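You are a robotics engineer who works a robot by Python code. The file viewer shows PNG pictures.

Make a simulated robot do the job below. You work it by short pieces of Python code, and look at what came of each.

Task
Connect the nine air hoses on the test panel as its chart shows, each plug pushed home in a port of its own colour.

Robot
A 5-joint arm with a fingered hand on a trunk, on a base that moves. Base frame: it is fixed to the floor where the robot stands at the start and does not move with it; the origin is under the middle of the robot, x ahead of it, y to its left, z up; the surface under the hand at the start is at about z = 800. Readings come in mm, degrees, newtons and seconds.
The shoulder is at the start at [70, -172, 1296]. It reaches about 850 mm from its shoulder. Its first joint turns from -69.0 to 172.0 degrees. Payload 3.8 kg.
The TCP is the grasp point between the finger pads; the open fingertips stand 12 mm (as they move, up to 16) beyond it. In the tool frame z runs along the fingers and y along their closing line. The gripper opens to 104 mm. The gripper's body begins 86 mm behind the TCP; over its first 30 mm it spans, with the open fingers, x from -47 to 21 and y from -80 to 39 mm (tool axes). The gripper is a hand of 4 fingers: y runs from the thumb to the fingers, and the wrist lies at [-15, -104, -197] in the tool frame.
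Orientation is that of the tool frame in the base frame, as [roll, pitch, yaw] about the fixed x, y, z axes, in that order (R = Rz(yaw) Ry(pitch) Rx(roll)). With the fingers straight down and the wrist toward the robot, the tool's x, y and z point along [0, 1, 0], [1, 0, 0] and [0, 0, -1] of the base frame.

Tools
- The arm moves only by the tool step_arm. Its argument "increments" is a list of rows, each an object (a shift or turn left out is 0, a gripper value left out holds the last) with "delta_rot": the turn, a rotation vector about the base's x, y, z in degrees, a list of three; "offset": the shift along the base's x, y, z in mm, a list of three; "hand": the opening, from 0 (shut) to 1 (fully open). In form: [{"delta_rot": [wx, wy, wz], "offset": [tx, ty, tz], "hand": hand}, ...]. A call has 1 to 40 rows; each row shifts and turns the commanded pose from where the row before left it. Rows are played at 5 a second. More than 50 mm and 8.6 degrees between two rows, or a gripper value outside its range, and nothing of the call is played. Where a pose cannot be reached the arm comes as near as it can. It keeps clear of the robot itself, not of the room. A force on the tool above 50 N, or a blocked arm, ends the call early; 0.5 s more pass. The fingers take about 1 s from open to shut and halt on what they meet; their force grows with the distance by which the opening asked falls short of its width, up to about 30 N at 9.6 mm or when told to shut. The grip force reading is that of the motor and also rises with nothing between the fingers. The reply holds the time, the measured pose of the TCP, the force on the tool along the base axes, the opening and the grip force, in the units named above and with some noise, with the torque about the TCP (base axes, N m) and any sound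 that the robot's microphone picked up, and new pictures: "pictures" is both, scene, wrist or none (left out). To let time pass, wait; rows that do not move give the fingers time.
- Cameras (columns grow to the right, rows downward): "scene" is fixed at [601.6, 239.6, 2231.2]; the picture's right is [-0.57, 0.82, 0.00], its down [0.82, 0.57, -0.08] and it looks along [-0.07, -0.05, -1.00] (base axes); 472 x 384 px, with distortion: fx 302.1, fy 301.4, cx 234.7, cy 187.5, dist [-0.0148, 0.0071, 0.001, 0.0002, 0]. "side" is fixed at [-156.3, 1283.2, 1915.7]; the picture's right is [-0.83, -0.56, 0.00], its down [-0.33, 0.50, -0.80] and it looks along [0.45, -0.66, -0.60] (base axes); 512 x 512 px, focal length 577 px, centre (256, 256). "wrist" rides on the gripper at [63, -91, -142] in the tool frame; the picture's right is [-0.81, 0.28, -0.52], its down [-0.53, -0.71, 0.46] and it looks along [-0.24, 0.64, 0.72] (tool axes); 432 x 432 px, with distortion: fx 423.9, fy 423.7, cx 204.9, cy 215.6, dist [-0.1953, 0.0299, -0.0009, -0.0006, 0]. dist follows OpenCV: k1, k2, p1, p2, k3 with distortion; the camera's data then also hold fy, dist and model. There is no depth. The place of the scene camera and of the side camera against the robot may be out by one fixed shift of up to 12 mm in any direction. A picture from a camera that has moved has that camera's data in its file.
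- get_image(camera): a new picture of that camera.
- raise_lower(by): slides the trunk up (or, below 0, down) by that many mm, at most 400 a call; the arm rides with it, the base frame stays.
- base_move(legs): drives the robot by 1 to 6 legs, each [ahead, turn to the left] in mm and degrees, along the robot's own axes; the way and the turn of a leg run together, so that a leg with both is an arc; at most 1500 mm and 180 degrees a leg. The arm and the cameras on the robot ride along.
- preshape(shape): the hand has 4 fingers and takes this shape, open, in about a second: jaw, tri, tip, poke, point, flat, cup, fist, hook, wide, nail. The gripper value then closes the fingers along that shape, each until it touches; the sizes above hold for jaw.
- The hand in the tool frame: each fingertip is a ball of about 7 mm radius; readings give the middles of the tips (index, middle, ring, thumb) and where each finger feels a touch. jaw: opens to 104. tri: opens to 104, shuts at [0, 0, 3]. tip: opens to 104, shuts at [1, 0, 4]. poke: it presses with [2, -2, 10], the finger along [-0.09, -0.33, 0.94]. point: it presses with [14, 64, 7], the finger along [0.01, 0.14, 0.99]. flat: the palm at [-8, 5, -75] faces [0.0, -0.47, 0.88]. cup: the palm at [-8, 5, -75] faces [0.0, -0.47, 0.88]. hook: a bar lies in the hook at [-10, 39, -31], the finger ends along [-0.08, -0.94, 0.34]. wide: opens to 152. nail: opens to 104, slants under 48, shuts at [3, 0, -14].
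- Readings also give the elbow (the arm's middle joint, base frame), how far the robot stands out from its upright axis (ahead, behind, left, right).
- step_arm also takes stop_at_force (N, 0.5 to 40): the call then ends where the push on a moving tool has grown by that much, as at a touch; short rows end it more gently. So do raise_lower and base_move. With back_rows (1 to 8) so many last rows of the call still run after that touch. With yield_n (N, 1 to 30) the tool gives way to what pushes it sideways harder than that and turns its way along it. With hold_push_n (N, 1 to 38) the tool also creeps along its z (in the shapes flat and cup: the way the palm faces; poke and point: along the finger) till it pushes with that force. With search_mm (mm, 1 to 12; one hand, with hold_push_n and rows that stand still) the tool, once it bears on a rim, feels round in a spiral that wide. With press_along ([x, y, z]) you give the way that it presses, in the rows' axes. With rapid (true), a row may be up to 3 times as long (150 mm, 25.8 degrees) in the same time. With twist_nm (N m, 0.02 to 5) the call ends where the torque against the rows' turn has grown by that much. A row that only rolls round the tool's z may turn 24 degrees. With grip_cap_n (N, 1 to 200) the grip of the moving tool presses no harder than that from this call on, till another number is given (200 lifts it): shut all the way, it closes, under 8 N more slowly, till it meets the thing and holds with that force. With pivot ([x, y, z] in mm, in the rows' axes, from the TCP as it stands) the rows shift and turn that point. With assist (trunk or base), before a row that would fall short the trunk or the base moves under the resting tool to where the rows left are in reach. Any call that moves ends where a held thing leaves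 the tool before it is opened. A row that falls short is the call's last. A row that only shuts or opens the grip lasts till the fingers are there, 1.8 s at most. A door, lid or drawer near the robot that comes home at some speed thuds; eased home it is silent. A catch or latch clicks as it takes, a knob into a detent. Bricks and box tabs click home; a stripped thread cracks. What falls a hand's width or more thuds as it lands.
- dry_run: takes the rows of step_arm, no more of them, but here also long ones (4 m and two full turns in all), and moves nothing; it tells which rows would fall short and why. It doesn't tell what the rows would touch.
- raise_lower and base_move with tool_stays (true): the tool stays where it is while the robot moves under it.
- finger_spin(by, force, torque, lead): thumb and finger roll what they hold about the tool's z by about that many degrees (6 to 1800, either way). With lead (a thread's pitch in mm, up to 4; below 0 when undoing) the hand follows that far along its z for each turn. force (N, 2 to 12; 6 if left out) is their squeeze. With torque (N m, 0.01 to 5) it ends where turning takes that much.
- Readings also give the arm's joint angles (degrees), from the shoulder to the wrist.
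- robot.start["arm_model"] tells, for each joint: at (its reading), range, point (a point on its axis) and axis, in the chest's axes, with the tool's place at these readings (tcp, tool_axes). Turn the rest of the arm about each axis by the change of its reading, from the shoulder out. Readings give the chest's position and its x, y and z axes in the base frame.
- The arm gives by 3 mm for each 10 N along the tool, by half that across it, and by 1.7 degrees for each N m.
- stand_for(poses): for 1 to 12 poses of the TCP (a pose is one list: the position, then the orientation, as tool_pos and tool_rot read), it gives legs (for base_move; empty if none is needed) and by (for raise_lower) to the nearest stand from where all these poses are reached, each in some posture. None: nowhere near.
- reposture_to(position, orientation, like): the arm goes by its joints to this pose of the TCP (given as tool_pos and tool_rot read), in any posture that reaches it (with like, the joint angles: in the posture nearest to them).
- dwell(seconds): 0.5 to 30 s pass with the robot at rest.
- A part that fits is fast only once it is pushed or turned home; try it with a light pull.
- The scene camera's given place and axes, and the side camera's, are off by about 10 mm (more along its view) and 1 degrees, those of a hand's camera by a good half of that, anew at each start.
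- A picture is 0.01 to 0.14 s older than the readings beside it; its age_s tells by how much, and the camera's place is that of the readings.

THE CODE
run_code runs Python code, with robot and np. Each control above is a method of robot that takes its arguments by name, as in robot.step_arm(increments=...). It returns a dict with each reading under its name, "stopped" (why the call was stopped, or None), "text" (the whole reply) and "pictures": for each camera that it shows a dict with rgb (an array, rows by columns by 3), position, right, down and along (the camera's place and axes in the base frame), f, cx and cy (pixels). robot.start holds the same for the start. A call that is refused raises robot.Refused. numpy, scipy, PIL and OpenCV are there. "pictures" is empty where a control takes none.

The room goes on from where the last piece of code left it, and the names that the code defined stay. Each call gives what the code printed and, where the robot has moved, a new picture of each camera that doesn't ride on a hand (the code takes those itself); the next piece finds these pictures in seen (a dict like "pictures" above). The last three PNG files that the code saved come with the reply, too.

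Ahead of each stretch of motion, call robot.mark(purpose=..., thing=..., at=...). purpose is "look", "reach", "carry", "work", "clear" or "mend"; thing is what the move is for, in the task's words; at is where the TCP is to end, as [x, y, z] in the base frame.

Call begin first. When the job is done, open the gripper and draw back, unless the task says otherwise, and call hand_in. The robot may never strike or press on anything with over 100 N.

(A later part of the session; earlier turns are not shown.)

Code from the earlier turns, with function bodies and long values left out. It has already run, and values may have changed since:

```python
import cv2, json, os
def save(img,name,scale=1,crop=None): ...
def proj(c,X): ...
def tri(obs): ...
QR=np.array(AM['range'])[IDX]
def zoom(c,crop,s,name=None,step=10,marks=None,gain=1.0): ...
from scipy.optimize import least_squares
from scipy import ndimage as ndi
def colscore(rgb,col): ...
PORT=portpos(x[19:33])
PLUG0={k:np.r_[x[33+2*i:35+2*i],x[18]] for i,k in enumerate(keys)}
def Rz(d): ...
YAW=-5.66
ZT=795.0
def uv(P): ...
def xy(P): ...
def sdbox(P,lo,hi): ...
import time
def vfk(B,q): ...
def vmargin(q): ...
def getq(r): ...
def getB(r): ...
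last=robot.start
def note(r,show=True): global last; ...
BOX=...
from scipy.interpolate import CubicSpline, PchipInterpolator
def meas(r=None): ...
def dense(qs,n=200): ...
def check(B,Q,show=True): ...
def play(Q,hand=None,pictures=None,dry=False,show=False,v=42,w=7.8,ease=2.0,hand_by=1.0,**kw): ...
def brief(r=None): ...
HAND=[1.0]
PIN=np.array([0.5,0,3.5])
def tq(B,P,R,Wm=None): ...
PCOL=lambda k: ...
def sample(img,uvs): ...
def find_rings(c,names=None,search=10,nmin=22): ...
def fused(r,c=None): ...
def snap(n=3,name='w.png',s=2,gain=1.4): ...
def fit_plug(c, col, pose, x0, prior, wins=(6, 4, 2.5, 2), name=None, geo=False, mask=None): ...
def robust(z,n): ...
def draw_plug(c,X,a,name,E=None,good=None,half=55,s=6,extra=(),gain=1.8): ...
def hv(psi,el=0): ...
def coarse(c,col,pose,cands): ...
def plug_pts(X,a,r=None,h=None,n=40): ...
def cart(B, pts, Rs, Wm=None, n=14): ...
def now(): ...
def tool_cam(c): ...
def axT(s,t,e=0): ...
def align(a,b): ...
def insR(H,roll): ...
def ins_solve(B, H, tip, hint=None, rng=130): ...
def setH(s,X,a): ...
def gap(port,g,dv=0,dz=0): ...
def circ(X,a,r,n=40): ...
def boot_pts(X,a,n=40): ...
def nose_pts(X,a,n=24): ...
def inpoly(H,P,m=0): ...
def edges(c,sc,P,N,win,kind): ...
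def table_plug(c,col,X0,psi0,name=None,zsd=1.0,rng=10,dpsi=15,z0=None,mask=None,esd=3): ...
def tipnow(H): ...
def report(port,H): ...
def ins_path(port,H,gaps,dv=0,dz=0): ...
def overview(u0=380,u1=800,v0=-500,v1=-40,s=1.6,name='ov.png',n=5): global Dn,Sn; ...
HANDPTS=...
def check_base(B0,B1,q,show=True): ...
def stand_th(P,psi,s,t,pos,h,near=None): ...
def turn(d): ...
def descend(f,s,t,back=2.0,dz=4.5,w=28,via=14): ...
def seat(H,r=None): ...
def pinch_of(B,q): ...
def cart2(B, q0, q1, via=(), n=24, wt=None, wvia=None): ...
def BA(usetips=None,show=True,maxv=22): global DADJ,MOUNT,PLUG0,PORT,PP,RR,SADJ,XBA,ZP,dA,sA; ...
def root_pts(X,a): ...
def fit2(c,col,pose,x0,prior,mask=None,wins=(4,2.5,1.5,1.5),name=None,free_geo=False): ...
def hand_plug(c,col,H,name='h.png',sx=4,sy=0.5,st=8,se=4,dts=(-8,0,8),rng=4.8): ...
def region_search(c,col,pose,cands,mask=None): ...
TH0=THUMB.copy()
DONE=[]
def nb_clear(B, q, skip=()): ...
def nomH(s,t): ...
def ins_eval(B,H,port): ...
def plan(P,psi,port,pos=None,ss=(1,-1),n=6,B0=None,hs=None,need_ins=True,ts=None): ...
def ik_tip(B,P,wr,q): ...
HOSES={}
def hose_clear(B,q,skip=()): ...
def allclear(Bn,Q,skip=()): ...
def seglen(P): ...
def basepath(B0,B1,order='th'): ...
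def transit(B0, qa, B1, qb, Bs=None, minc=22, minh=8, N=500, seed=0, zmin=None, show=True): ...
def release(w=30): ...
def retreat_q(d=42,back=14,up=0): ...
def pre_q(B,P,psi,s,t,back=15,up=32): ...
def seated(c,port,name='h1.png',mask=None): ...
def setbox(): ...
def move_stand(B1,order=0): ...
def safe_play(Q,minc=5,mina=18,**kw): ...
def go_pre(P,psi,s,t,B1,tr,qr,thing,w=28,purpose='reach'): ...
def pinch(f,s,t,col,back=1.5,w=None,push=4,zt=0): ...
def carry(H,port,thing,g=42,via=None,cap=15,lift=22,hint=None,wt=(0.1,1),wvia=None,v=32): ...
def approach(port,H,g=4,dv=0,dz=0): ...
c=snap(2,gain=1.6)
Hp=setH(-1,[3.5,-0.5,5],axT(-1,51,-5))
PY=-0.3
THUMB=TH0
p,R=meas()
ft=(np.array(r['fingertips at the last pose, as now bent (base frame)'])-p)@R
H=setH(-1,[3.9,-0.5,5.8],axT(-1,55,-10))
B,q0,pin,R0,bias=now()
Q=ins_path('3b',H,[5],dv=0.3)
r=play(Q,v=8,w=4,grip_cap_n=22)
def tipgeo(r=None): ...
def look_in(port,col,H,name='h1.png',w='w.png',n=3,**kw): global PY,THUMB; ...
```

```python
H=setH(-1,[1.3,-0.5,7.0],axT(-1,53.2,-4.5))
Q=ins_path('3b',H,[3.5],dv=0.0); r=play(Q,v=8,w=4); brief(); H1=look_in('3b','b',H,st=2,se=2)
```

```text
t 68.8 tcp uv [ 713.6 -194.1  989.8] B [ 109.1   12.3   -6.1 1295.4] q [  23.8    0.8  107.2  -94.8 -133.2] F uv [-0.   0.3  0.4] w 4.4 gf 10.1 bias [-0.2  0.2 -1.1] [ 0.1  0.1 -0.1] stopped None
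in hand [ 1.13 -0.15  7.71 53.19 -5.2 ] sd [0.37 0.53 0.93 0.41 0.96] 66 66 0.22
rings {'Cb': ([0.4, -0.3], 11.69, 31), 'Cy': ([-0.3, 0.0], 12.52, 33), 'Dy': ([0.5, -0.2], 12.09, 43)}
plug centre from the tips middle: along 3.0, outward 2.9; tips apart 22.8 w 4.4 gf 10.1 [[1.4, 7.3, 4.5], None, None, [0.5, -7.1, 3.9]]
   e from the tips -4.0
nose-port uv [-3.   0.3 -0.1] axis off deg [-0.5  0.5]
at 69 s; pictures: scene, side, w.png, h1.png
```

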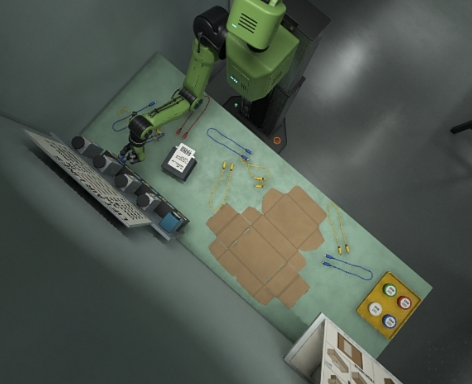

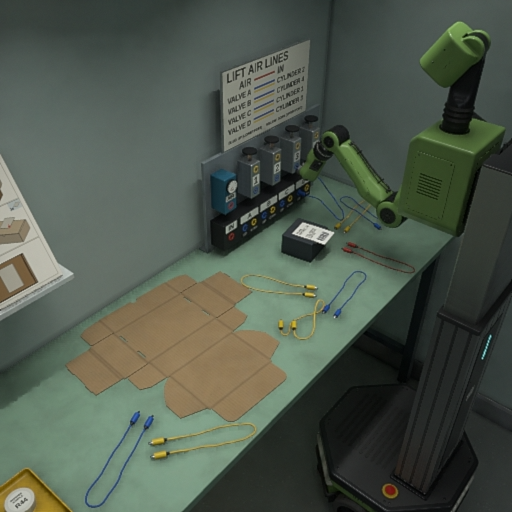

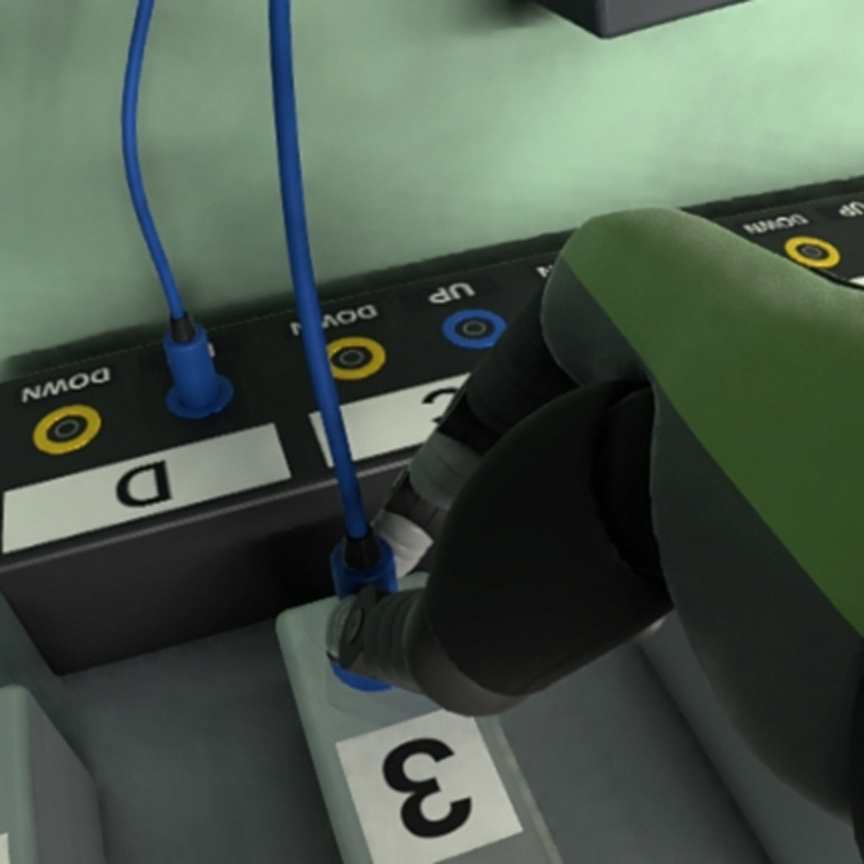

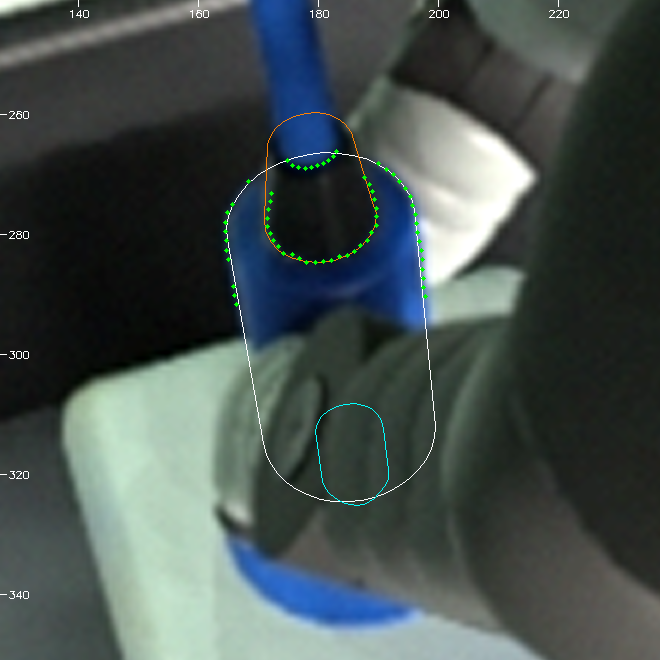

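```python
def press(n,rows=6,show=False,**kw):
    r=note(robot.step_arm(increments=[{}]*rows,hold_push_n=n,press_along=list(hv(YAW)),**kw),show); brief(); print('   heard',r.get('heard'),'mean',r.get('mean force'),r.get('touch')); return r
def work(port,thing): robot.mark(purpose='work',thing=thing,at=list((meas()[0]+xy([11,0,0])).round(0)))
work('3b','blue air hose plug into cylinder 3 blue port'); H=H1
press(8); H2=look_in('3b','b',H)
```

```text
t 70.3 tcp uv [ 718.5 -195.4  989.4] B [ 108.9   12.3   -6.1 1294.7] q [  24.7    0.8  105.5  -94.3 -133.2] F uv [-5.5  0.9 -1. ] w 4.1 gf 21.9 bias [-1.3 -0.8  0.6] [-0.1 -0.2  0.1] stopped None
   heard None mean [-2.55, 0.73, -0.39] [[0.2, 6.2, 4.5], None, None, [0.6, -6.8, 4.2]]
in hand [ 1.42 -0.26  7.46 52.43 -3.58] sd [0.39 0.53 0.95 0.46 1.11] 69 69 0.25
rings {'Cb': ([0.3, 0.1], 12.09, 41), 'Cy': ([-0.1, -0.2], 12.36, 39), 'Dy': ([0.3, -0.3], 12.09, 42)}
plug centre from the tips middle: along 2.5, outward 2.6; tips apart 22.9 w 4.1 gf 21.9 [[0.2, 6.2, 4.5], None, None, [0.6, -6.8, 4.2]]
   e from the tips -5.0
nose-port uv [ 1.9 -0.2 -1.3] axis off deg [ 1.2 -0.5]
at 70 s; pictures: scene, side, w.png, h1.png
```

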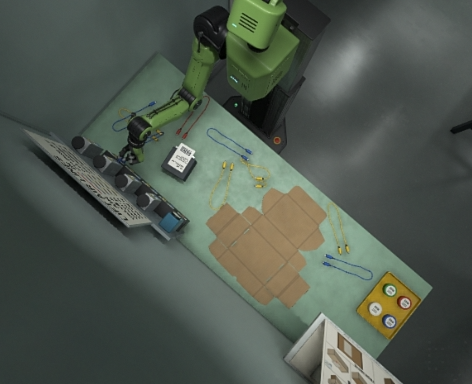

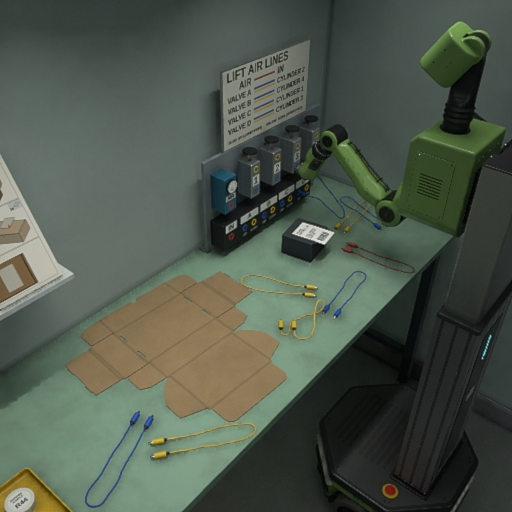

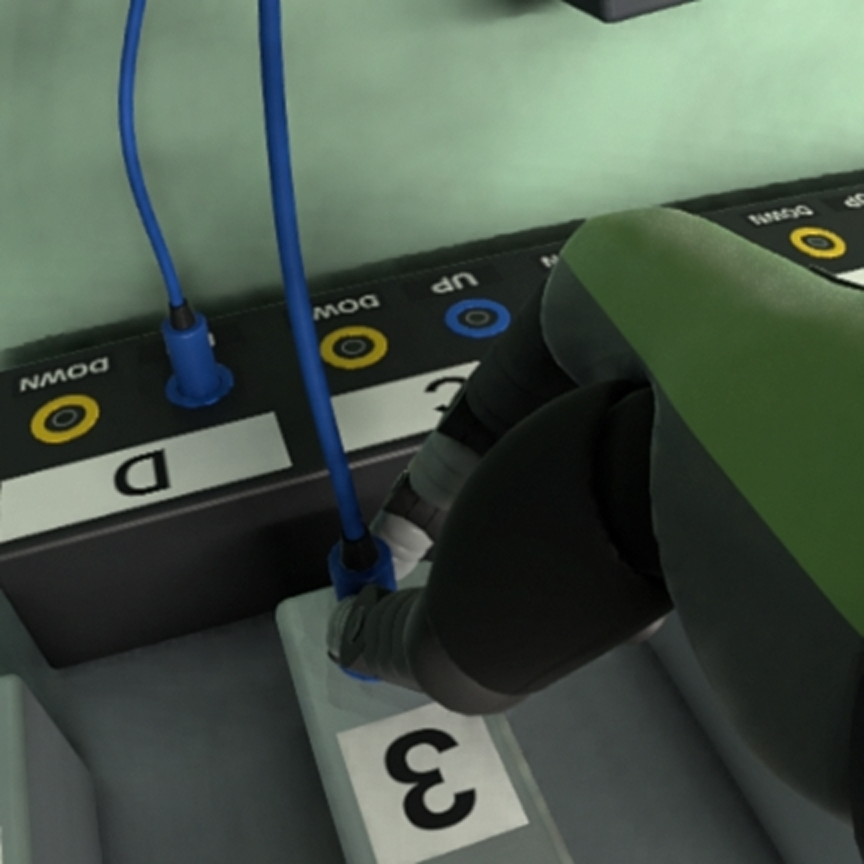

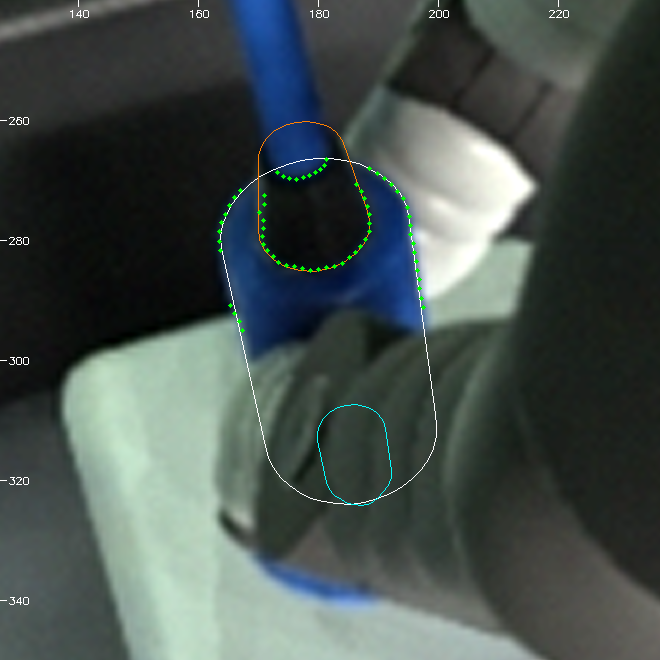

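```python
press(19,rows=10); H3=look_in('3b','b',H2)
```

```text
t 72.6 tcp uv [ 727.6 -195.1  991.2] B [ 105.4   13.8   -6.1 1295. ] q [  26.4    0.7  102.6  -93.5 -133.1] F uv [-16.2   2.5   0.6] w 4.1 gf 22.5 bias [ 0.6 -2.3  3. ] [-0.  -0.2  0.1] stopped None
   heard snap mean [-11.89, 3.03, -0.21] [[0.9, 6.7, 4.6], None, None, [1.2, -6.9, 3.9]]
in hand [ 2.19 -0.01  6.21 52.33 -5.08] sd [0.44 0.53 0.95 0.7  1.1 ] 69 70 0.25
rings {'Cb': ([0.6, 0.2], 12.08, 38), 'Dy': ([0.5, -0.2], 12.15, 39)}
plug centre from the tips middle: along 0.5, outward 2.1; tips apart 21.7 w 4.1 gf 22.5 [[0.9, 6.7, 4.6], None, None, [1.2, -6.9, 3.9]]
   e from the tips -2.5
nose-port uv [ 8.8  0.4 -0.1] axis off deg [0.3 0.4]
at 73 s; pictures: scene, side, w.png, h1.png
```

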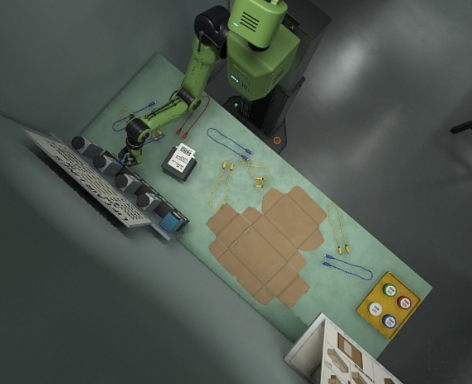

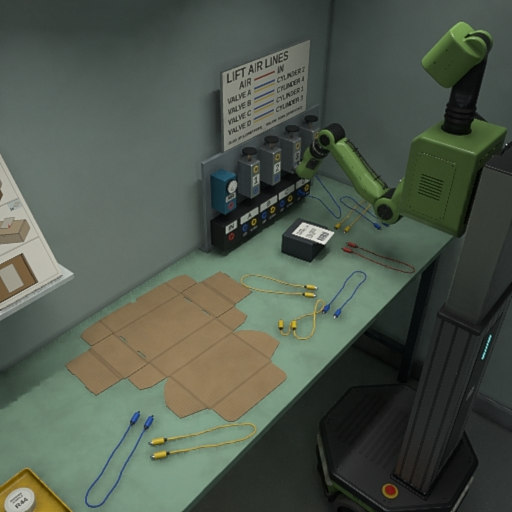

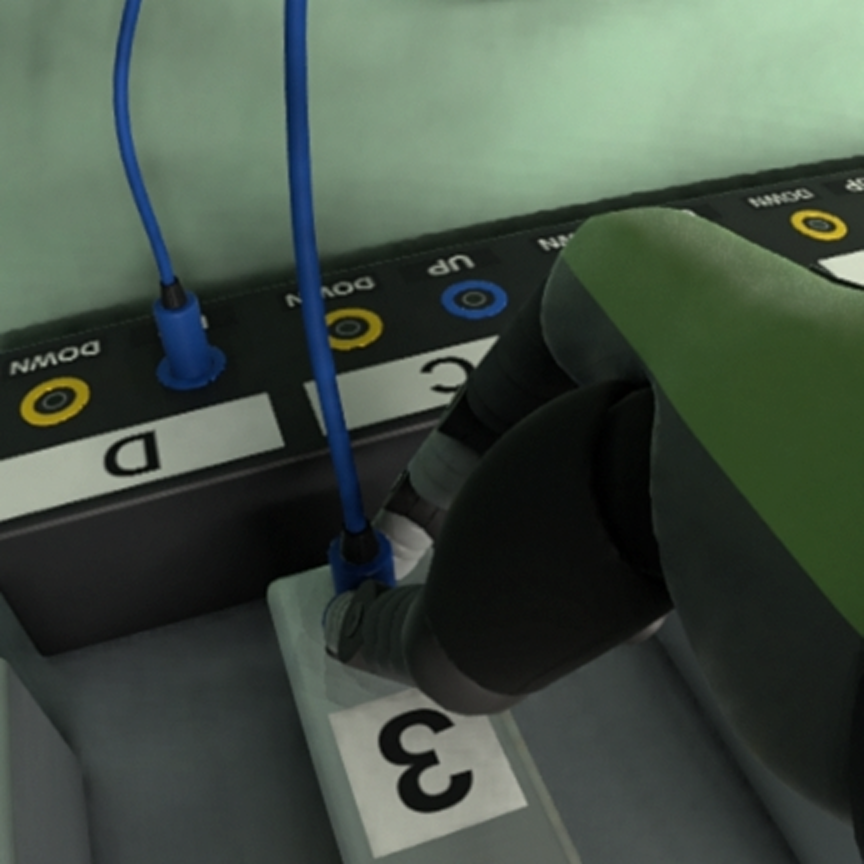

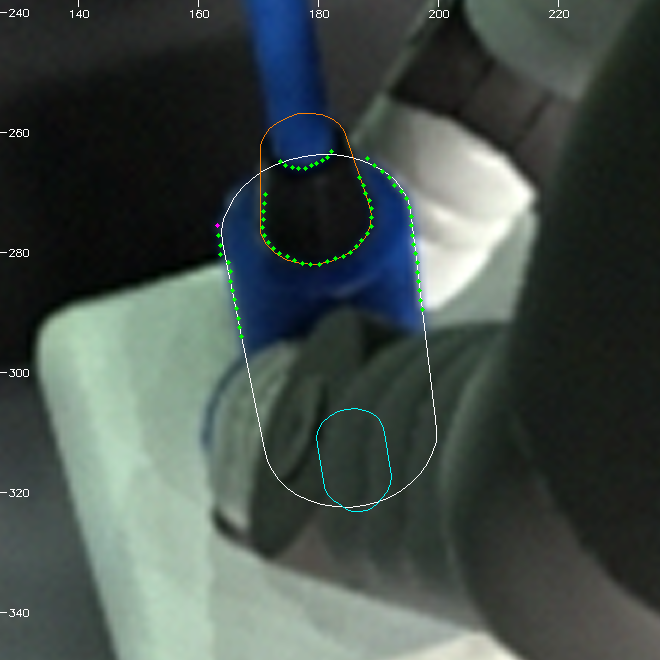

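```python
def pull(rows=7):
    r=note(robot.step_arm(increments=[{}]*rows,hold_push_n=3,press_along=list(-hv(YAW))),False); brief(); print('   heard',r.get('heard')); return r
def finish(port,thing,w=29):
    r=pull(); Fu=uv(r['ft_force'])[0]
    if Fu<1.5: print('PULL TOO LIGHT',Fu); return False
    robot.mark(purpose='clear',thing=thing,at=list((meas()[0]-meas()[1][:,2]*42).round(0))); release(w); c=snap(4,gain=1.6); THUMB_=TH0+[-6,22]
    f=seated(c,port,mask=THUMB_); DONE.append(port); return True
finish('3b','blue air hose plug in cylinder 3'); overview()
```

```text
t 74.4 tcp uv [ 724.2 -195.2  991.2] B [ 110.1   11.9   -6.1 1294.8] q [  25.2    0.9  104.8  -93.6 -133.2] F uv [ 5.   0.6 -1.1] w 3.7 gf 22.2 bias [-1.2  0.6  0.4] [0.2 0.2 0.1] stopped None
   heard None
3b depth, dv, dz, angles (array([ 8.8, -0.4,  0.1,  2.3, -2. ]), array([0.7, 0.1, 0.5, 0.4, 1. ]), 80, 80)
at 77 s; pictures: scene, side, w.png, h1.png, ov.png
```

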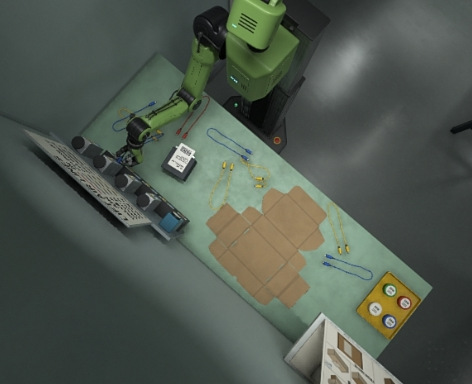

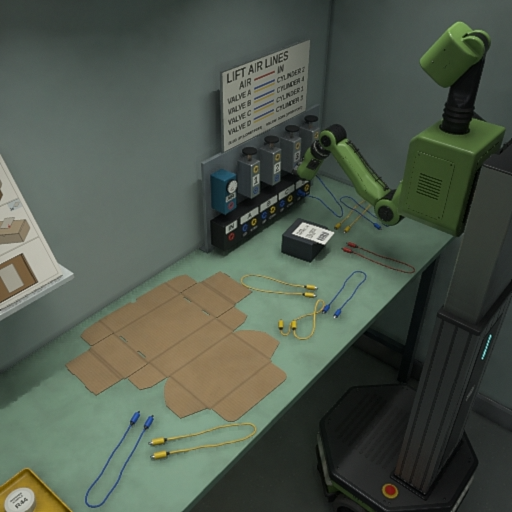

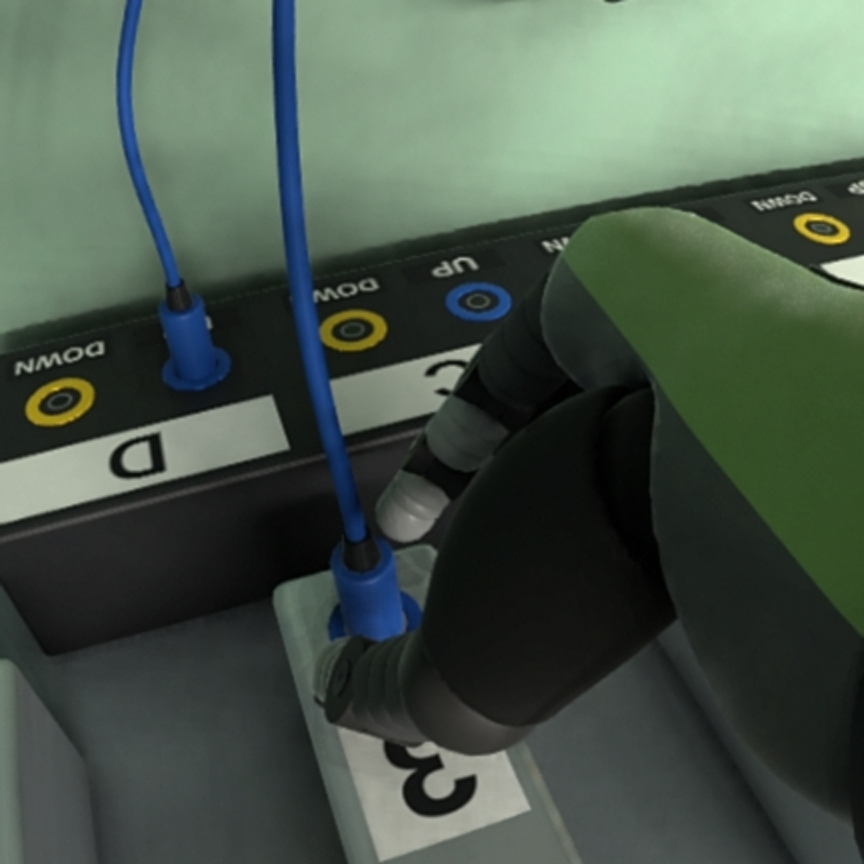

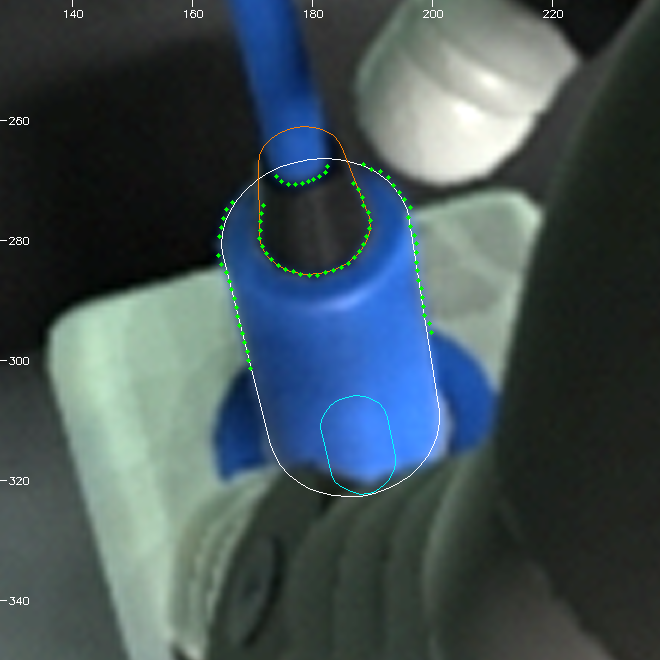

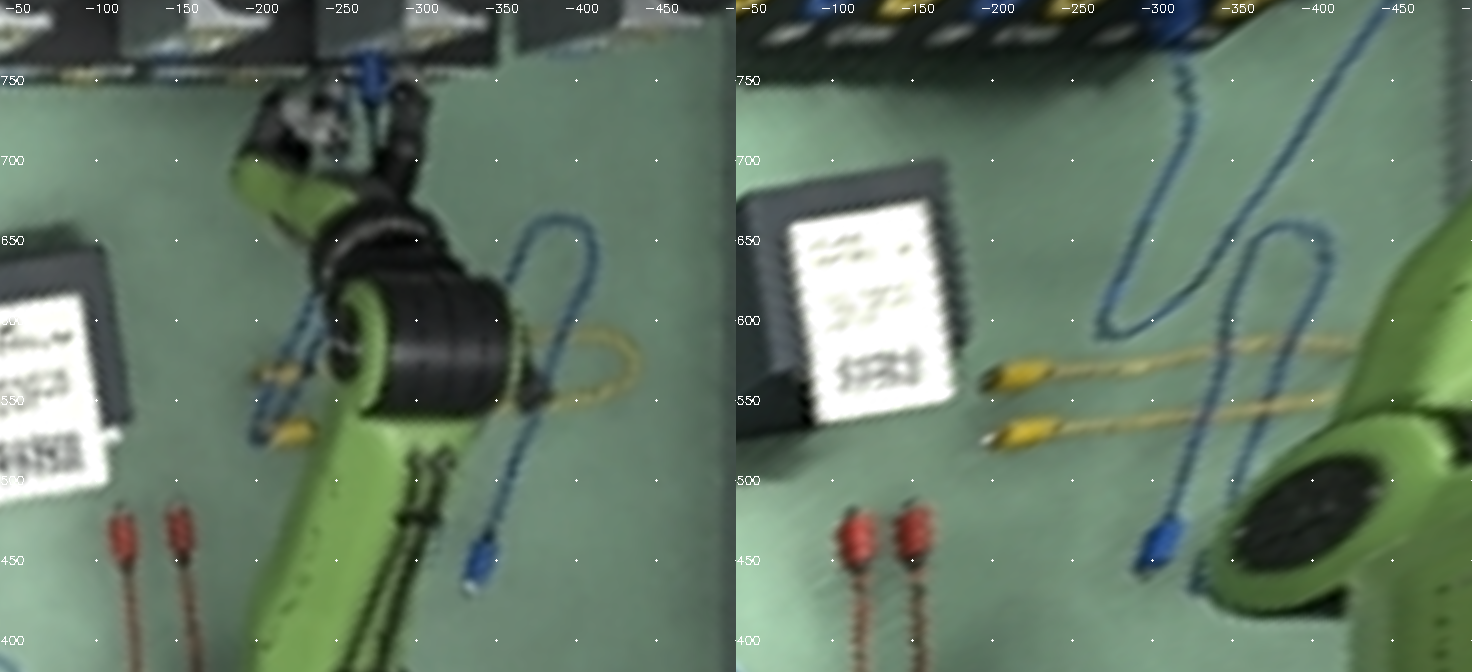

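```python
lib15=r'''
def ovtri(sp,dp):
    # a point seen at sp in the scene top view and at dp in the side top view (bench uv)
    X,e=tri([(Sn,proj(Sn,xy([*sp,ZP]))),(Dn,proj(Dn,xy([*dp,ZP])))]); print('point',uv(X).round(0),e); return X
def hose_fit(k1,k2,end,name=None,refine=True,L=490):
    # loop between two seated plugs, started through the point end and pulled onto the coloured line in both fixed cameras
    col=PCOL(k1); A,Bq=gap(k1,26),gap(k2,26); Ud=-hv(YAW); end=np.array(end,float); sep=(A-Bq)/np.linalg.norm(A-Bq)
    ctl=np.array([(A+Ud*45+end+sep*25)/2+[0,0,8],end+sep*20-Ud*14,end,end-sep*20-Ud*14,(Bq+Ud*45+end-sep*25)/2]); c0=ctl.copy(); tk=np.array([0,.22,.44,.5,.56,.78,1]); tt=np.linspace(0,1,110)
    cur=lambda x:CubicSpline(tk,np.vstack([A,x.reshape(-1,3),Bq]),bc_type=((1,Ud*L),(1,-Ud*L)))(tt)
    x=ctl.ravel()
    if refine:
        maps=[]
        for c in (Sn,Dn):
            s=colscore(c['rgb'],col); s=s-ndi.median_filter(s,9); maps.append(ndi.distance_transform_edt(s<(7 if c is Sn else 9)))
        def rs(x):
            P=cur(x); d=np.linalg.norm(np.diff(P,axis=0),axis=1)
            r=[np.sqrt(np.log1p((np.nan_to_num(sample(m,proj(c,P)))/2.)**2)+1e-6) for c,m in zip((Sn,Dn),maps)]
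            return np.r_[r[0],r[1],(d-L/109)/1.5,(x-c0.ravel())/25,np.maximum(0,ZT+2-P[:,2])/3]
        x=least_squares(rs,x,diff_step=None,x_scale=10,max_nfev=40).x
    P=cur(x); HOSES[k1]=P; print(k1,k2,'hose',uv(P[::12]).round(0).astype(int).tolist(),'len',round(seglen(P)))
    if name: show_hoses(name)
def show_hoses(name):
    a=zoom(Sn,(60,90,260,260),4,None,0,gain=1.3).copy(); b=zoom(Dn,(200,110,400,280),4,None,0,gain=1.5).copy()
    for P in HOSES.values():
        for im,c,o in((a,Sn,(60,90)),(b,Dn,(200,110))):
            for p in proj(c,P[::3]): cv2.circle(im,tuple(int(v) for v in (p-o)*4),1,(255,0,255),-1)
    save(np.hstack([a,b]),name)
'''
exec(lib15)
hose_fit('3b','Db',ovtri((523,-200),(588,-270)),'a.png')
print(uv(PLUG0['y1_a']),uv(PLUG0['y1_b']))
opts=plan(PLUG0['y1_a'],91,'Dy',n=8)
```

```text
point [ 529. -172.  880.] [array([-0. ,  0.8]), array([ 1. , -0.2])]
3b Db hose [[717, -199, 987], [662, -189, 985], [608, -170, 978], [563, -153, 962], [529, -154, 929], [530, -169, 886], [565, -189, 865], [606, -214, 865], [657, -225, 868], [713, -226, 870]] len 472
[ 565.77 -217.05  806.87] [ 529.83 -221.12  806.87]
38.2 s 1 t 44 B [ 109.8   11.3   22.2 1295.5] q [-47.  62.  83.  27. 106.] clr 6 34 63 m 19 ins {'roll': 10, 'q': array([-16.,  51., 102., -76., 156.]), 'm': 8, 'ch': 23, 'ca': 75, 'nb': 14}
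42.4 s 1 t 47 B [ 109.8   11.3   20.7 1280. ] q [-46.  63.  83.  30. 108.] clr 4 28 63 m 20 ins {'roll': 12, 'q': array([-16.,  51., 104., -75., 158.]), 'm': 5, 'ch': 24, 'ca': 67, 'nb': 14}
51.5 s 1 t 47 B [ 109.8   11.3   23.  1295.5] q [-46.  60.  79.  32. 107.] clr 4 39 63 m 20 ins None
51.9 s 1 t 49 B [ 109.8   11.3   23.7 1295.5] q [-45.  59.  77.  35. 108.] clr 2 43 63 m 21 ins None
52.2 s 1 t 49 B [ 109.8   11.3   27.7 1320. ] q [-44.  55.  70.  39. 106.] clr 2 55 63 m 22 ins {'roll': 56, 'q': array([ -52.,   77.,   90.,  -15., -128.]), 'm': 10, 'ch': 25, 'ca': 59, 'nb': 23}
56.6 s 1 t 49 B [ 109.8   11.3   21.3 1280. ] q [-46.  62.  81.  33. 109.] clr 2 32 63 m 20 ins None
58.3 s 1 t 47 B [ 109.8   11.3   33.9 1360. ] q [-42.  48.  58.  45. 102.] clr 4 59 63 m 24 ins {'roll': 75, 'q': array([ -44.,   62.,   66.,   19., -129.]), 'm': 22, 'ch': 21, 'ca': 36, 'nb': 30}
58.9 s 1 t 49 B [ 109.8   11.3   34.9 1360. ] q [-41.  47.  54.  49. 103.] clr 2 55 63 m 25 ins {'roll': 87, 'q': array([ -38.,   57.,   55.,   33., -126.]), 'm': 28, 'ch': 17, 'ca': 32, 'nb': 33}
at 77 s; pictures: a.png
```

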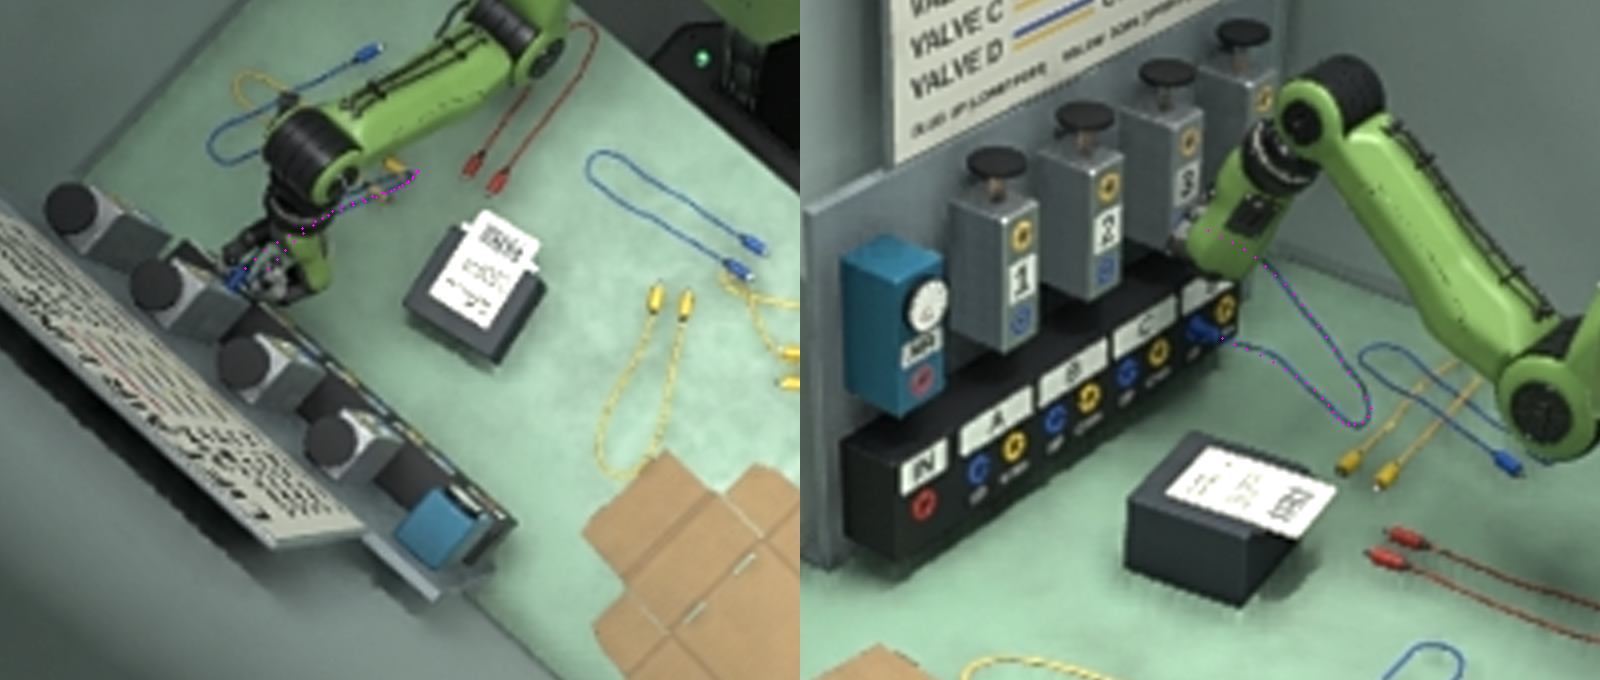

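```python
def prep(P,psi,s,t,h=None,near=None,pos=None,B1=None,qr=None,N=700,pre=(15,32),**kw):
    global PLAN
    B=getB(last); qr=retreat_q() if qr is None else qr
    if B1 is None: B1,qg=stand_th(np.r_[P[:2],ZP+1],psi,s,t,B[:2] if pos is None else pos,h or B[3],near=near)
    qp=pre_q(B1,P,psi,s,t,*pre); print('stand',B1.round(1),'pre q',qp.round(0),'clr',[round(v[0]) for v in allclear(B1[None],qp[None])[:3]])
    tr=transit(B,qr[-1] if len(qr) else getq(last),B1,qp,N=N,**{'minc':35,'minh':14,'zmin':880,**kw}); PLAN=dict(P=P,psi=psi,s=s,t=t,B1=B1,tr=tr,qr=qr,pre=pre); return tr
tr=prep(PLUG0['y1_a'],91,1,46,near=22)
```

```text
stand [ 109.8   11.3   22.7 1295.5] pre q [-47.  66.  75.  43. 112.] clr [27, 30, 24]
transit q [-23.  45. 121.  43. 111.] penalty 12.3 order 0 clr [27. 30. -2.] pinch uv [[681, -179, 1006], [686, -244, 1033], [468, -128, 1152], [496, 64, 1152], [557, -39, 963], [567, -232, 839]]
at 77 s; pictures: none, as the robot has not moved
```

```python
lib16=r'''
from scipy.special import comb
from scipy.spatial import cKDTree
def bez(n,m):
    t=np.linspace(0,1,m)[:,None]; k=np.arange(n+1); return comb(n,k)*t**k*(1-t)**(n-k)
def fields(Bn,Q,skip=(),held=None):
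    p,R,pts=vfk(Bn,Q); N=len(Q); HP=np.vstack([HANDPTS,[[0,18,3,9],[0,-18,3,9]]]+([[[*(held['X']+held['a']*17),5]]] if held else [])); n=len(HP)
    Hs=p[:,None]+np.einsum('nij,kj->nki',R,HP[:,:3]); sh,el,wr=pts[:,1],pts[:,2],pts[:,3]
    A=np.stack([sh+(el-sh)*f for f in(0,.5,.75,1)]+[el+(wr-el)*f for f in(.25,.5,.75,1)],1); rad=np.r_[HP[:,3],62,52,52,56,48,48,48,50]
    W=np.concatenate([Hs,A],1).reshape(-1,3); P=uv(W); d=np.full(len(P),1e9)
    for k,(lo,hi) in BOX.items(): d=np.minimum(d,sdbox(P,lo,hi))
    d=d.reshape(N,-1)-rad; ob=[v for k,v in HOSES.items() if k not in skip]+[np.array([gap(k,g) for g in(5,15,25,35,45)]) for k in DONE if k not in skip]
    dn=(np.minimum(cKDTree(np.vstack(ob)).query(W,distance_upper_bound=150)[0],150).reshape(N,-1)-rad-3).min(1) if ob else np.full(N,99.)
    return d[:,:n].min(1),d[:,n:].min(1),dn,uv(p+R@PIN),R
def optpath(B0,qa,B1,qb,Bs=None,minc=30,minh=14,zmin=880,held=None,skip=(),wh=1.0,extra=None,starts=None,show=True,m=22,wrot=1.0):
    move=Bs is not None or np.abs(np.array(B0)-B1).max()>0.5; ends=fields(np.array([B0,B1]),np.array([qa,qb]),skip,held); Pa,Pb=ends[3]; best=None
    orders=[0] if not move or Bs is not None or abs(B0[3]-B1[3])<2 or np.abs(B0[:3]-B1[:3]).max()<0.3 else [0,1]
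    for order in orders:
        if move:
            Bp_=Bs if Bs is not None else basepath(B0,B1,('th','h')[order]); nb=len(Bp_); M=np.zeros((2*m+nb,7)); M[:m,:4]=bez(3,m); M[m:m+nb,3]=1; M[m+nb:,3:]=bez(3,m); Bn=np.vstack([np.tile(B0,(m,1)),Bp_,np.tile(B1,(m,1))])
        else: M=bez(6,2*m); Bn=np.tile(B0,(2*m,1))
        K=len(M); wq=np.array([1,1,1,.7,.35])*wrot
        def R_(X):
            n=len(X); C=np.concatenate([np.tile(qa,(n,1,1)),X.reshape(n,5,5),np.tile(qb,(n,1,1))],1); Q=np.einsum('kc,ncj->nkj',M,C)
            ch,ca,cn,P,Rr=fields(np.tile(Bn,(n,1)),Q.reshape(-1,5),skip,held); ch,ca,cn=[v.reshape(n,K) for v in(ch,ca,cn)]; P=P.reshape(n,K,3)
            da,db=np.linalg.norm(P-Pa,axis=2),np.linalg.norm(P-Pb,axis=2); out=[]
            for v,full,e,w in((ch,minc,ends[0],6),(ca,32,ends[1],6),(cn,minh,ends[2],4*wh)):
                out.append(w*np.maximum(0,np.minimum(full,np.minimum(e[0]-1+da*.3,e[1]-1+db*.3))-v))
            out.append(3*np.maximum(0,np.minimum(zmin,np.minimum(Pa[2]+da*.4,Pb[2]+db*.4))-1-P[...,2]))
            lim=np.minimum(Q-QR[:,0],QR[:,1]-Q).min(2); out.append(15*np.maximum(0,np.minimum(5,min(vmargin(np.array([qa,qb]))))-lim))
            if extra is not None: out.append(extra(P))
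            dP=np.diff(P,axis=1); out+=[dP.reshape(n,-1)*0.9,np.diff(dP,axis=1).reshape(n,-1)*1.5,(np.diff(Q,axis=1)*wq*4).reshape(n,-1)]
            return np.concatenate(out,1)
        def jac(x):
            r=R_(np.vstack([x,x+np.eye(25)*0.2])); return ((r[1:]-r[0])/0.2).T
        for fm,up in (starts or ((0.5,0),(0.5,1),(0.1,1),(0.9,1),(0.5,2))):
            qm=qa+(qb-qa)*fm
            if up:
                Pm=pinch_of(B0 if fm<=0.5 else B1,qm); u_=uv(Pm); tgt=xy([u_[0],u_[1],max(u_[2],1080)]) if up==1 else xy([min(u_[0],430),u_[1],max(u_[2],950)])
                q_=ik_tip(B0 if fm<=0.5 else B1,tgt,qm[3:],qm); qm=qm if q_ is None else np.clip(q_,QR[:,0]+5,QR[:,1]-5)
            x0=np.array([qa+(qm-qa)*.45,qa+(qm-qa)*.8,qm,qm+(qb-qm)*.2,qm+(qb-qm)*.55]).ravel()
            f=least_squares(lambda x:R_(x[None])[0],x0,jac=jac,max_nfev=30,x_scale=10)
            if best is None or f.cost<best['cost']:
                C=np.vstack([qa,f.x.reshape(5,5),qb]); best=dict(cost=f.cost,order=order,C=C,move=move,Q=M@C,Bn=Bn)
    C=best['C']; best['Q1'],best['Q2']=(bez(3,80)@C[:4],bez(3,80)@C[3:]) if move else (bez(6,160)@C,None)
    ch,ca,cn,P,_=fields(best['Bn'],best['Q'],skip,held); best['P']=P
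    if show:
        ii=[0,m//2,m-1,len(P)-m,len(P)-m*2//3,len(P)-m//3,-1] if move else np.linspace(0,len(P)-1,8).astype(int)
        print(f'path cost {best["cost"]:.0f} order {best["order"]} length {seglen(P):.0f} clr hand {ch.min():.0f} (inner {ch[4:-4].min():.0f}) arm {ca.min():.0f} hoses {cn.min():.0f} (inner {cn[4:-4].min():.0f}) margin {vmargin(best["Q"]).min():.0f} mid q',C[3].round(0),'\n   pinch',P[ii].round(0).astype(int).tolist())
    return best
def join(*Qs):
    Q=np.vstack(Qs); keep=np.r_[True,np.abs(np.diff(Q,axis=0)).max(1)>1e-6]; Q=Q[keep]; s=np.r_[0,np.cumsum(np.linalg.norm(np.diff(Q,axis=0)*[1,1,.7,.5,.3],axis=1))]
    n=max(60,int(s[-1]*3)); Qn=np.stack([np.interp(np.linspace(0,s[-1],n),s,Q[:,j]) for j in range(5)],1); pad=24
    E=np.vstack([2*Qn[0]-Qn[pad:0:-1],Qn,2*Qn[-1]-Qn[-2:-pad-2:-1]]); return ndi.gaussian_filter1d(E,5,axis=0)[pad:-pad]
def prep(P,psi,s,t,h=None,near=None,pos=None,B1=None,qr=None,pre=(15,32),legs=None,**kw):
    global PLAN
    B=getB(last); qr=retreat_q() if qr is None else qr
    if B1 is None: B1,qg=stand_th(np.r_[P[:2],ZP+1],psi,s,t,B[:2] if pos is None else pos,h or B[3],near=near)
    B1=np.array(B1,float); qp=pre_q(B1,P,psi,s,t,*pre); print('stand',B1.round(1),'pre q',qp.round(0),'clr',[round(v[0]) for v in fields(B1[None],qp[None])[:3]])
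    tr=optpath(B,qr[-1] if len(qr) else getq(last),B1,qp,**kw); PLAN=dict(P=P,psi=psi,s=s,t=t,B1=B1,tr=tr,qr=qr,pre=pre,legs=legs); return tr
def blend_end(Q,q0=None,q1=None):
    f=np.linspace(0,1,len(Q))[:,None]; Q=Q.copy()
    if q0 is not None: Q=Q+(q0-Q[0])*(1-f)
    if q1 is not None: Q=Q+(q1-Q[-1])*f
    return Q
def go(thing,w=28,purpose='reach'):
    L=PLAN; tr=L['tr']; robot.mark(purpose=purpose,thing=thing,at=list(np.round(L['P'],0))); q0=getq(last)
    Q=join(dense([q0,*L['qr']],40),tr['Q1']) if len(L['qr']) else blend_end(tr['Q1'],q0)
    if np.abs(Q-Q[0]).max()>1.5: safe_play(Q,hand=w/104)
    if tr['move']:
        if L['legs']: drive(L['legs'],L['B1'],tr['order'])
        else: move_stand(L['B1'],tr['order'])
        qp=pre_q(getB(last),L['P'],L['psi'],L['s'],L['t'],*L['pre']); Q=blend_end(tr['Q2'],getq(last),qp)
        if np.abs(Q-Q[0]).max()>1.5: safe_play(Q,hand=w/104)
    brief(); return snap(4,gain=1.6)
'''
exec(lib16); t0=time.time()
tr=prep(PLUG0['y1_a'],91,1,46,near=22,pre=(22,30)); print(time.time()-t0)
```

```text
stand [ 109.8   11.3   22.7 1295.5] pre q [-47.  66.  74.  43. 111.] clr [27, 24, 28]
path cost 31852 order 0 length 870 clr hand 27 (inner 28) arm 24 hoses -5 (inner 3) margin 14 mid q [-49.  45.  90.  58. 128.] 
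   pinch [[681, -179, 1006], [579, -283, 895], [340, -252, 905], [444, -106, 905], [507, -195, 869], [552, -221, 846], [568, -239, 837]]
14.225775718688965
at 77 s; pictures: none, as the robot has not moved
```

```python
def retreat_q(d=40,back=10,up=0):
    B,q0,pin,R0,bias=now(); return [tq(B,pin-R0[:,2]*d*f+xy([-back*f,0,up*f*f]),R0) for f in (0.35,0.7,1)]
qr=retreat_q(45,10,45); print([np.round([v[0] for v in fields(getB(last)[None],q[None])[:3]]) for q in qr])
t0=time.time(); tr=prep(PLUG0['y1_a'],91,1,46,near=22,pre=(22,30),qr=qr,wh=3,m=30,starts=((0.5,1),(0.9,1),(0.5,2))); print(time.time()-t0)
```

```text
[array([ 20., 139.,   7.]), array([ 36., 140.,  21.]), array([ 50., 135.,  47.])]
stand [ 109.8   11.3   22.7 1295.5] pre q [-47.  66.  74.  43. 111.] clr [27, 24, 28]
path cost 23477 order 0 length 895 clr hand 27 (inner 29) arm 24 hoses 13 (inner 13) margin 5 mid q [-49.  45.  88.  58. 158.] 
   pinch [[683, -178, 1052], [611, -256, 912], [349, -268, 915], [459, -116, 915], [551, -228, 854], [575, -238, 845], [568, -239, 837]]
12.143585681915283
at 77 s; pictures: none, as the robot has not moved
```

```python
c=go('yellow air hose plug'); f=table_plug(c,'y',PLUG0['y1_a'],91,'h1.png',rng=7.5,mask=TH0+[-6,22])
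```

```text
path clr hand 3 arm 32 plugs/hoses 1 margin 7 [[729, -198, 989], [664, -252, 1017], [636, -269, 945], [535, -242, 883], [349, -268, 915]]
  path clr hand 25 arm 24 plugs/hoses 17 margin 6 [[456, -117, 914], [528, -215, 858], [571, -241, 850], [573, -235, 842], [568, -239, 837]]
t 91.5 tcp uv [ 569.8 -241.5  838.2] B [ 109.8   11.1   22.8 1295.5] q [-47.1  65.6  73.9  43.3 111.5] F uv [ 0.2 -0.1  0.3] w 26.8 gf 0.1 bias [ 1.   0.3 -0.1] [ 0.  -0.1 -0.1] stopped None
on bench [ 567.01 -213.27  806.99] [90.63 -0.42] sd [0.45 0.65 0.94 0.58 1.17] 68 68 0.18
at 92 s; pictures: scene, side, w.png, h1.png
```

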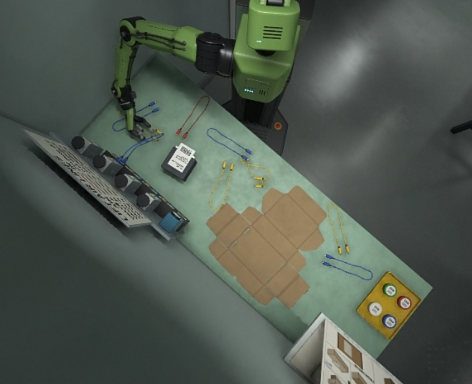

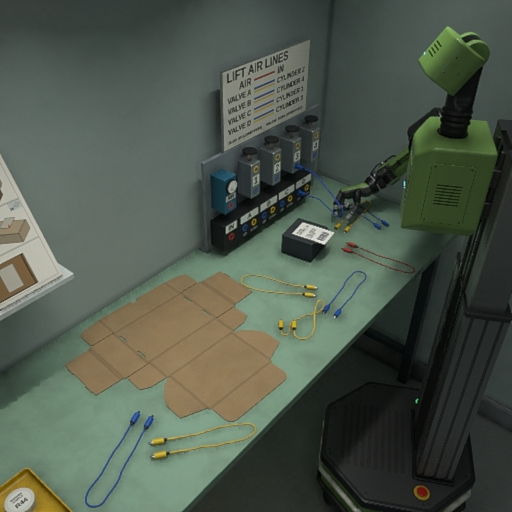

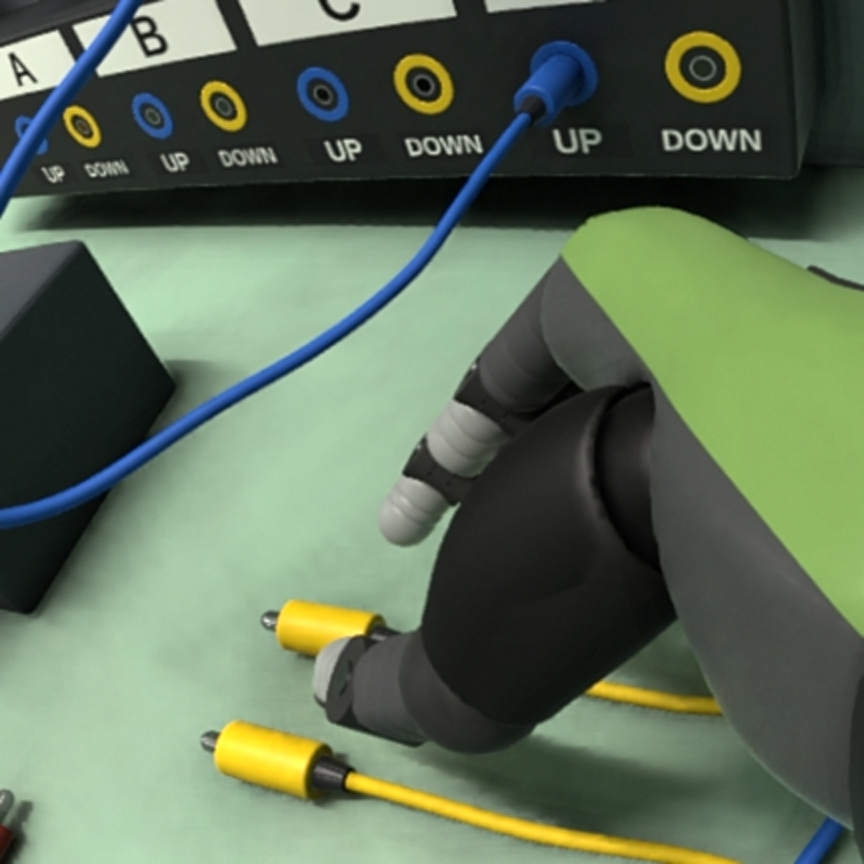

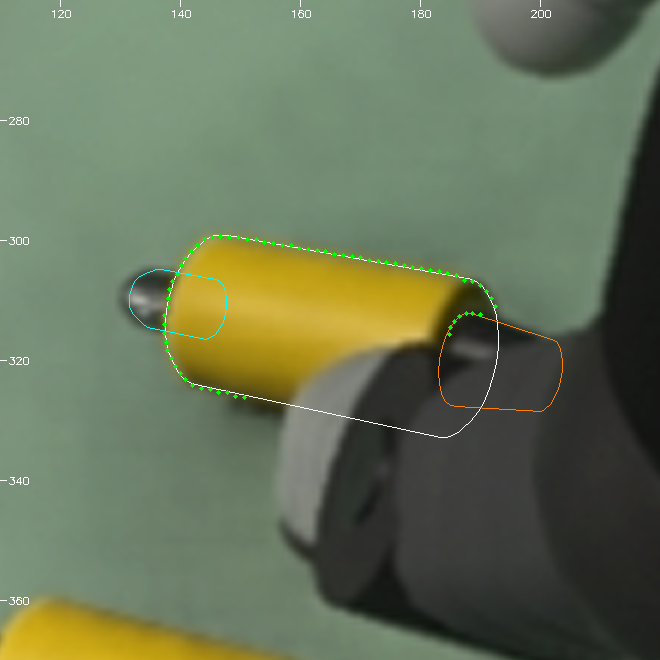

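```python
NOSE=[(13,2.6),(20,2.6),(21.6,1.8),(22.3,0.4)]
CAP=22
def pinch(f,s,t,col,back=1.5,w=24,push=4,zt=0):
    Q=descend(f,s,t,back=back,dz=3.0+zt); r=play(Q,hand=None if w is None else w/104,v=18,hand_by=0.6)
    if r['stopped']: print(r['text']); raise RuntimeError('stopped')
    r=note(robot.step_arm(increments=[{}]*3,hold_push_n=push,press_along=[0,0,-1],grip_cap_n=CAP),False); print('pressed',r['ft_force'],'pinch z',(now()[2]+now()[4])[2].round(1),r.get('touch'))
    t_=r.get('touch') or [None]*4
    if t_[1] or t_[2] or (now()[2]+now()[4])[2]>ZP+3.5+zt: print('UNEXPECTED TOUCH'); snap(3,gain=2); return None
    return close(f,s,col,push,zt)
def close(f,s,col,push=4,zt=0):
    r=note(robot.step_arm(increments=[{'hand':0.0},{},{}],hold_push_n=push,press_along=[0,0,-1],grip_cap_n=CAP),False); HAND[0]=0
    if r['grasp_force']<8: r=note(robot.step_arm(increments=[{},{}],hold_push_n=push,press_along=[0,0,-1]),False)
    brief(); p,R=fused(last); Hg=setH(s,R.T@(np.r_[f['X'][:2],ZP+zt]-p),R.T@hv(f['x'][3])); Hg['X'][1]=-0.5; print('expected in hand',Hg['X'],round(Hg['t'],1),round(Hg['e'],1),r['fingertips'])
    H=look_in(None,col,Hg,st=2,se=2,dts=(0,),rng=3.6); return H or Hg
H=pinch(f,1,46,'y')
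```

```text
pinch pose [90.7 46.5 -0. ] [-45.94  60.57  80.33  30.54 106.77] {'table_hand': 4, 'wall_arm': 36}
path: hand clr 6 (at 0.99) arm 24 tcp 12 joint margin 19; tcp uv [[569, -242, 838], [568, -236, 837], [568, -230, 835], [568, -225, 832], [567, -222, 829], [567, -220, 826], [567, -219, 822], [567, -218, 817]] [ 567. -218.  812.]
pressed [-0.4, -0.4, 0.9] pinch z 809.5 [None, None, None, [-5.2, -22.5, 10.6]]
t 99.2 tcp uv [ 565.2 -216.4  810. ] B [ 109.7   11.2   22.8 1295.5] q [-46.1  60.8  80.4  31.  106.8] F uv [0.6 0.5 1.6] w 11.3 gf 10.0 bias [-0.5  0.7 -1.3] [ 0.1  0.  -0.2] stopped None
expected in hand [-0.49 -0.5   4.71] 46.8 0.4 [[0.1, 10.9, 3.7], [-9.0, -1.3, -57.5], [-24.8, -4.4, -65.2], [1.0, -12.4, 2.1]]
in hand [-0.58 -0.42  4.32 47.05 -0.04] sd [0.41 0.58 1.24 1.93 1.76] 30 31 0.32
rings {'Ay': ([-0.9, 0.1], 12.57, 37), 'Bb': ([-0.8, -0.4], 12.03, 46), 'By': ([-0.5, -0.6], 11.93, 48), 'Cb': ([-0.4, -0.5], 11.75, 37)}
plug centre from the tips middle: along 0.3, outward 1.8; tips apart 23.4 w 11.3 gf 10.0 [[0.5, 5.5, 4.2], None, None, [0.6, -6.8, 3.4]]
   e from the tips -1.4
at 99 s; pictures: scene, side, w.png, h1.png
```

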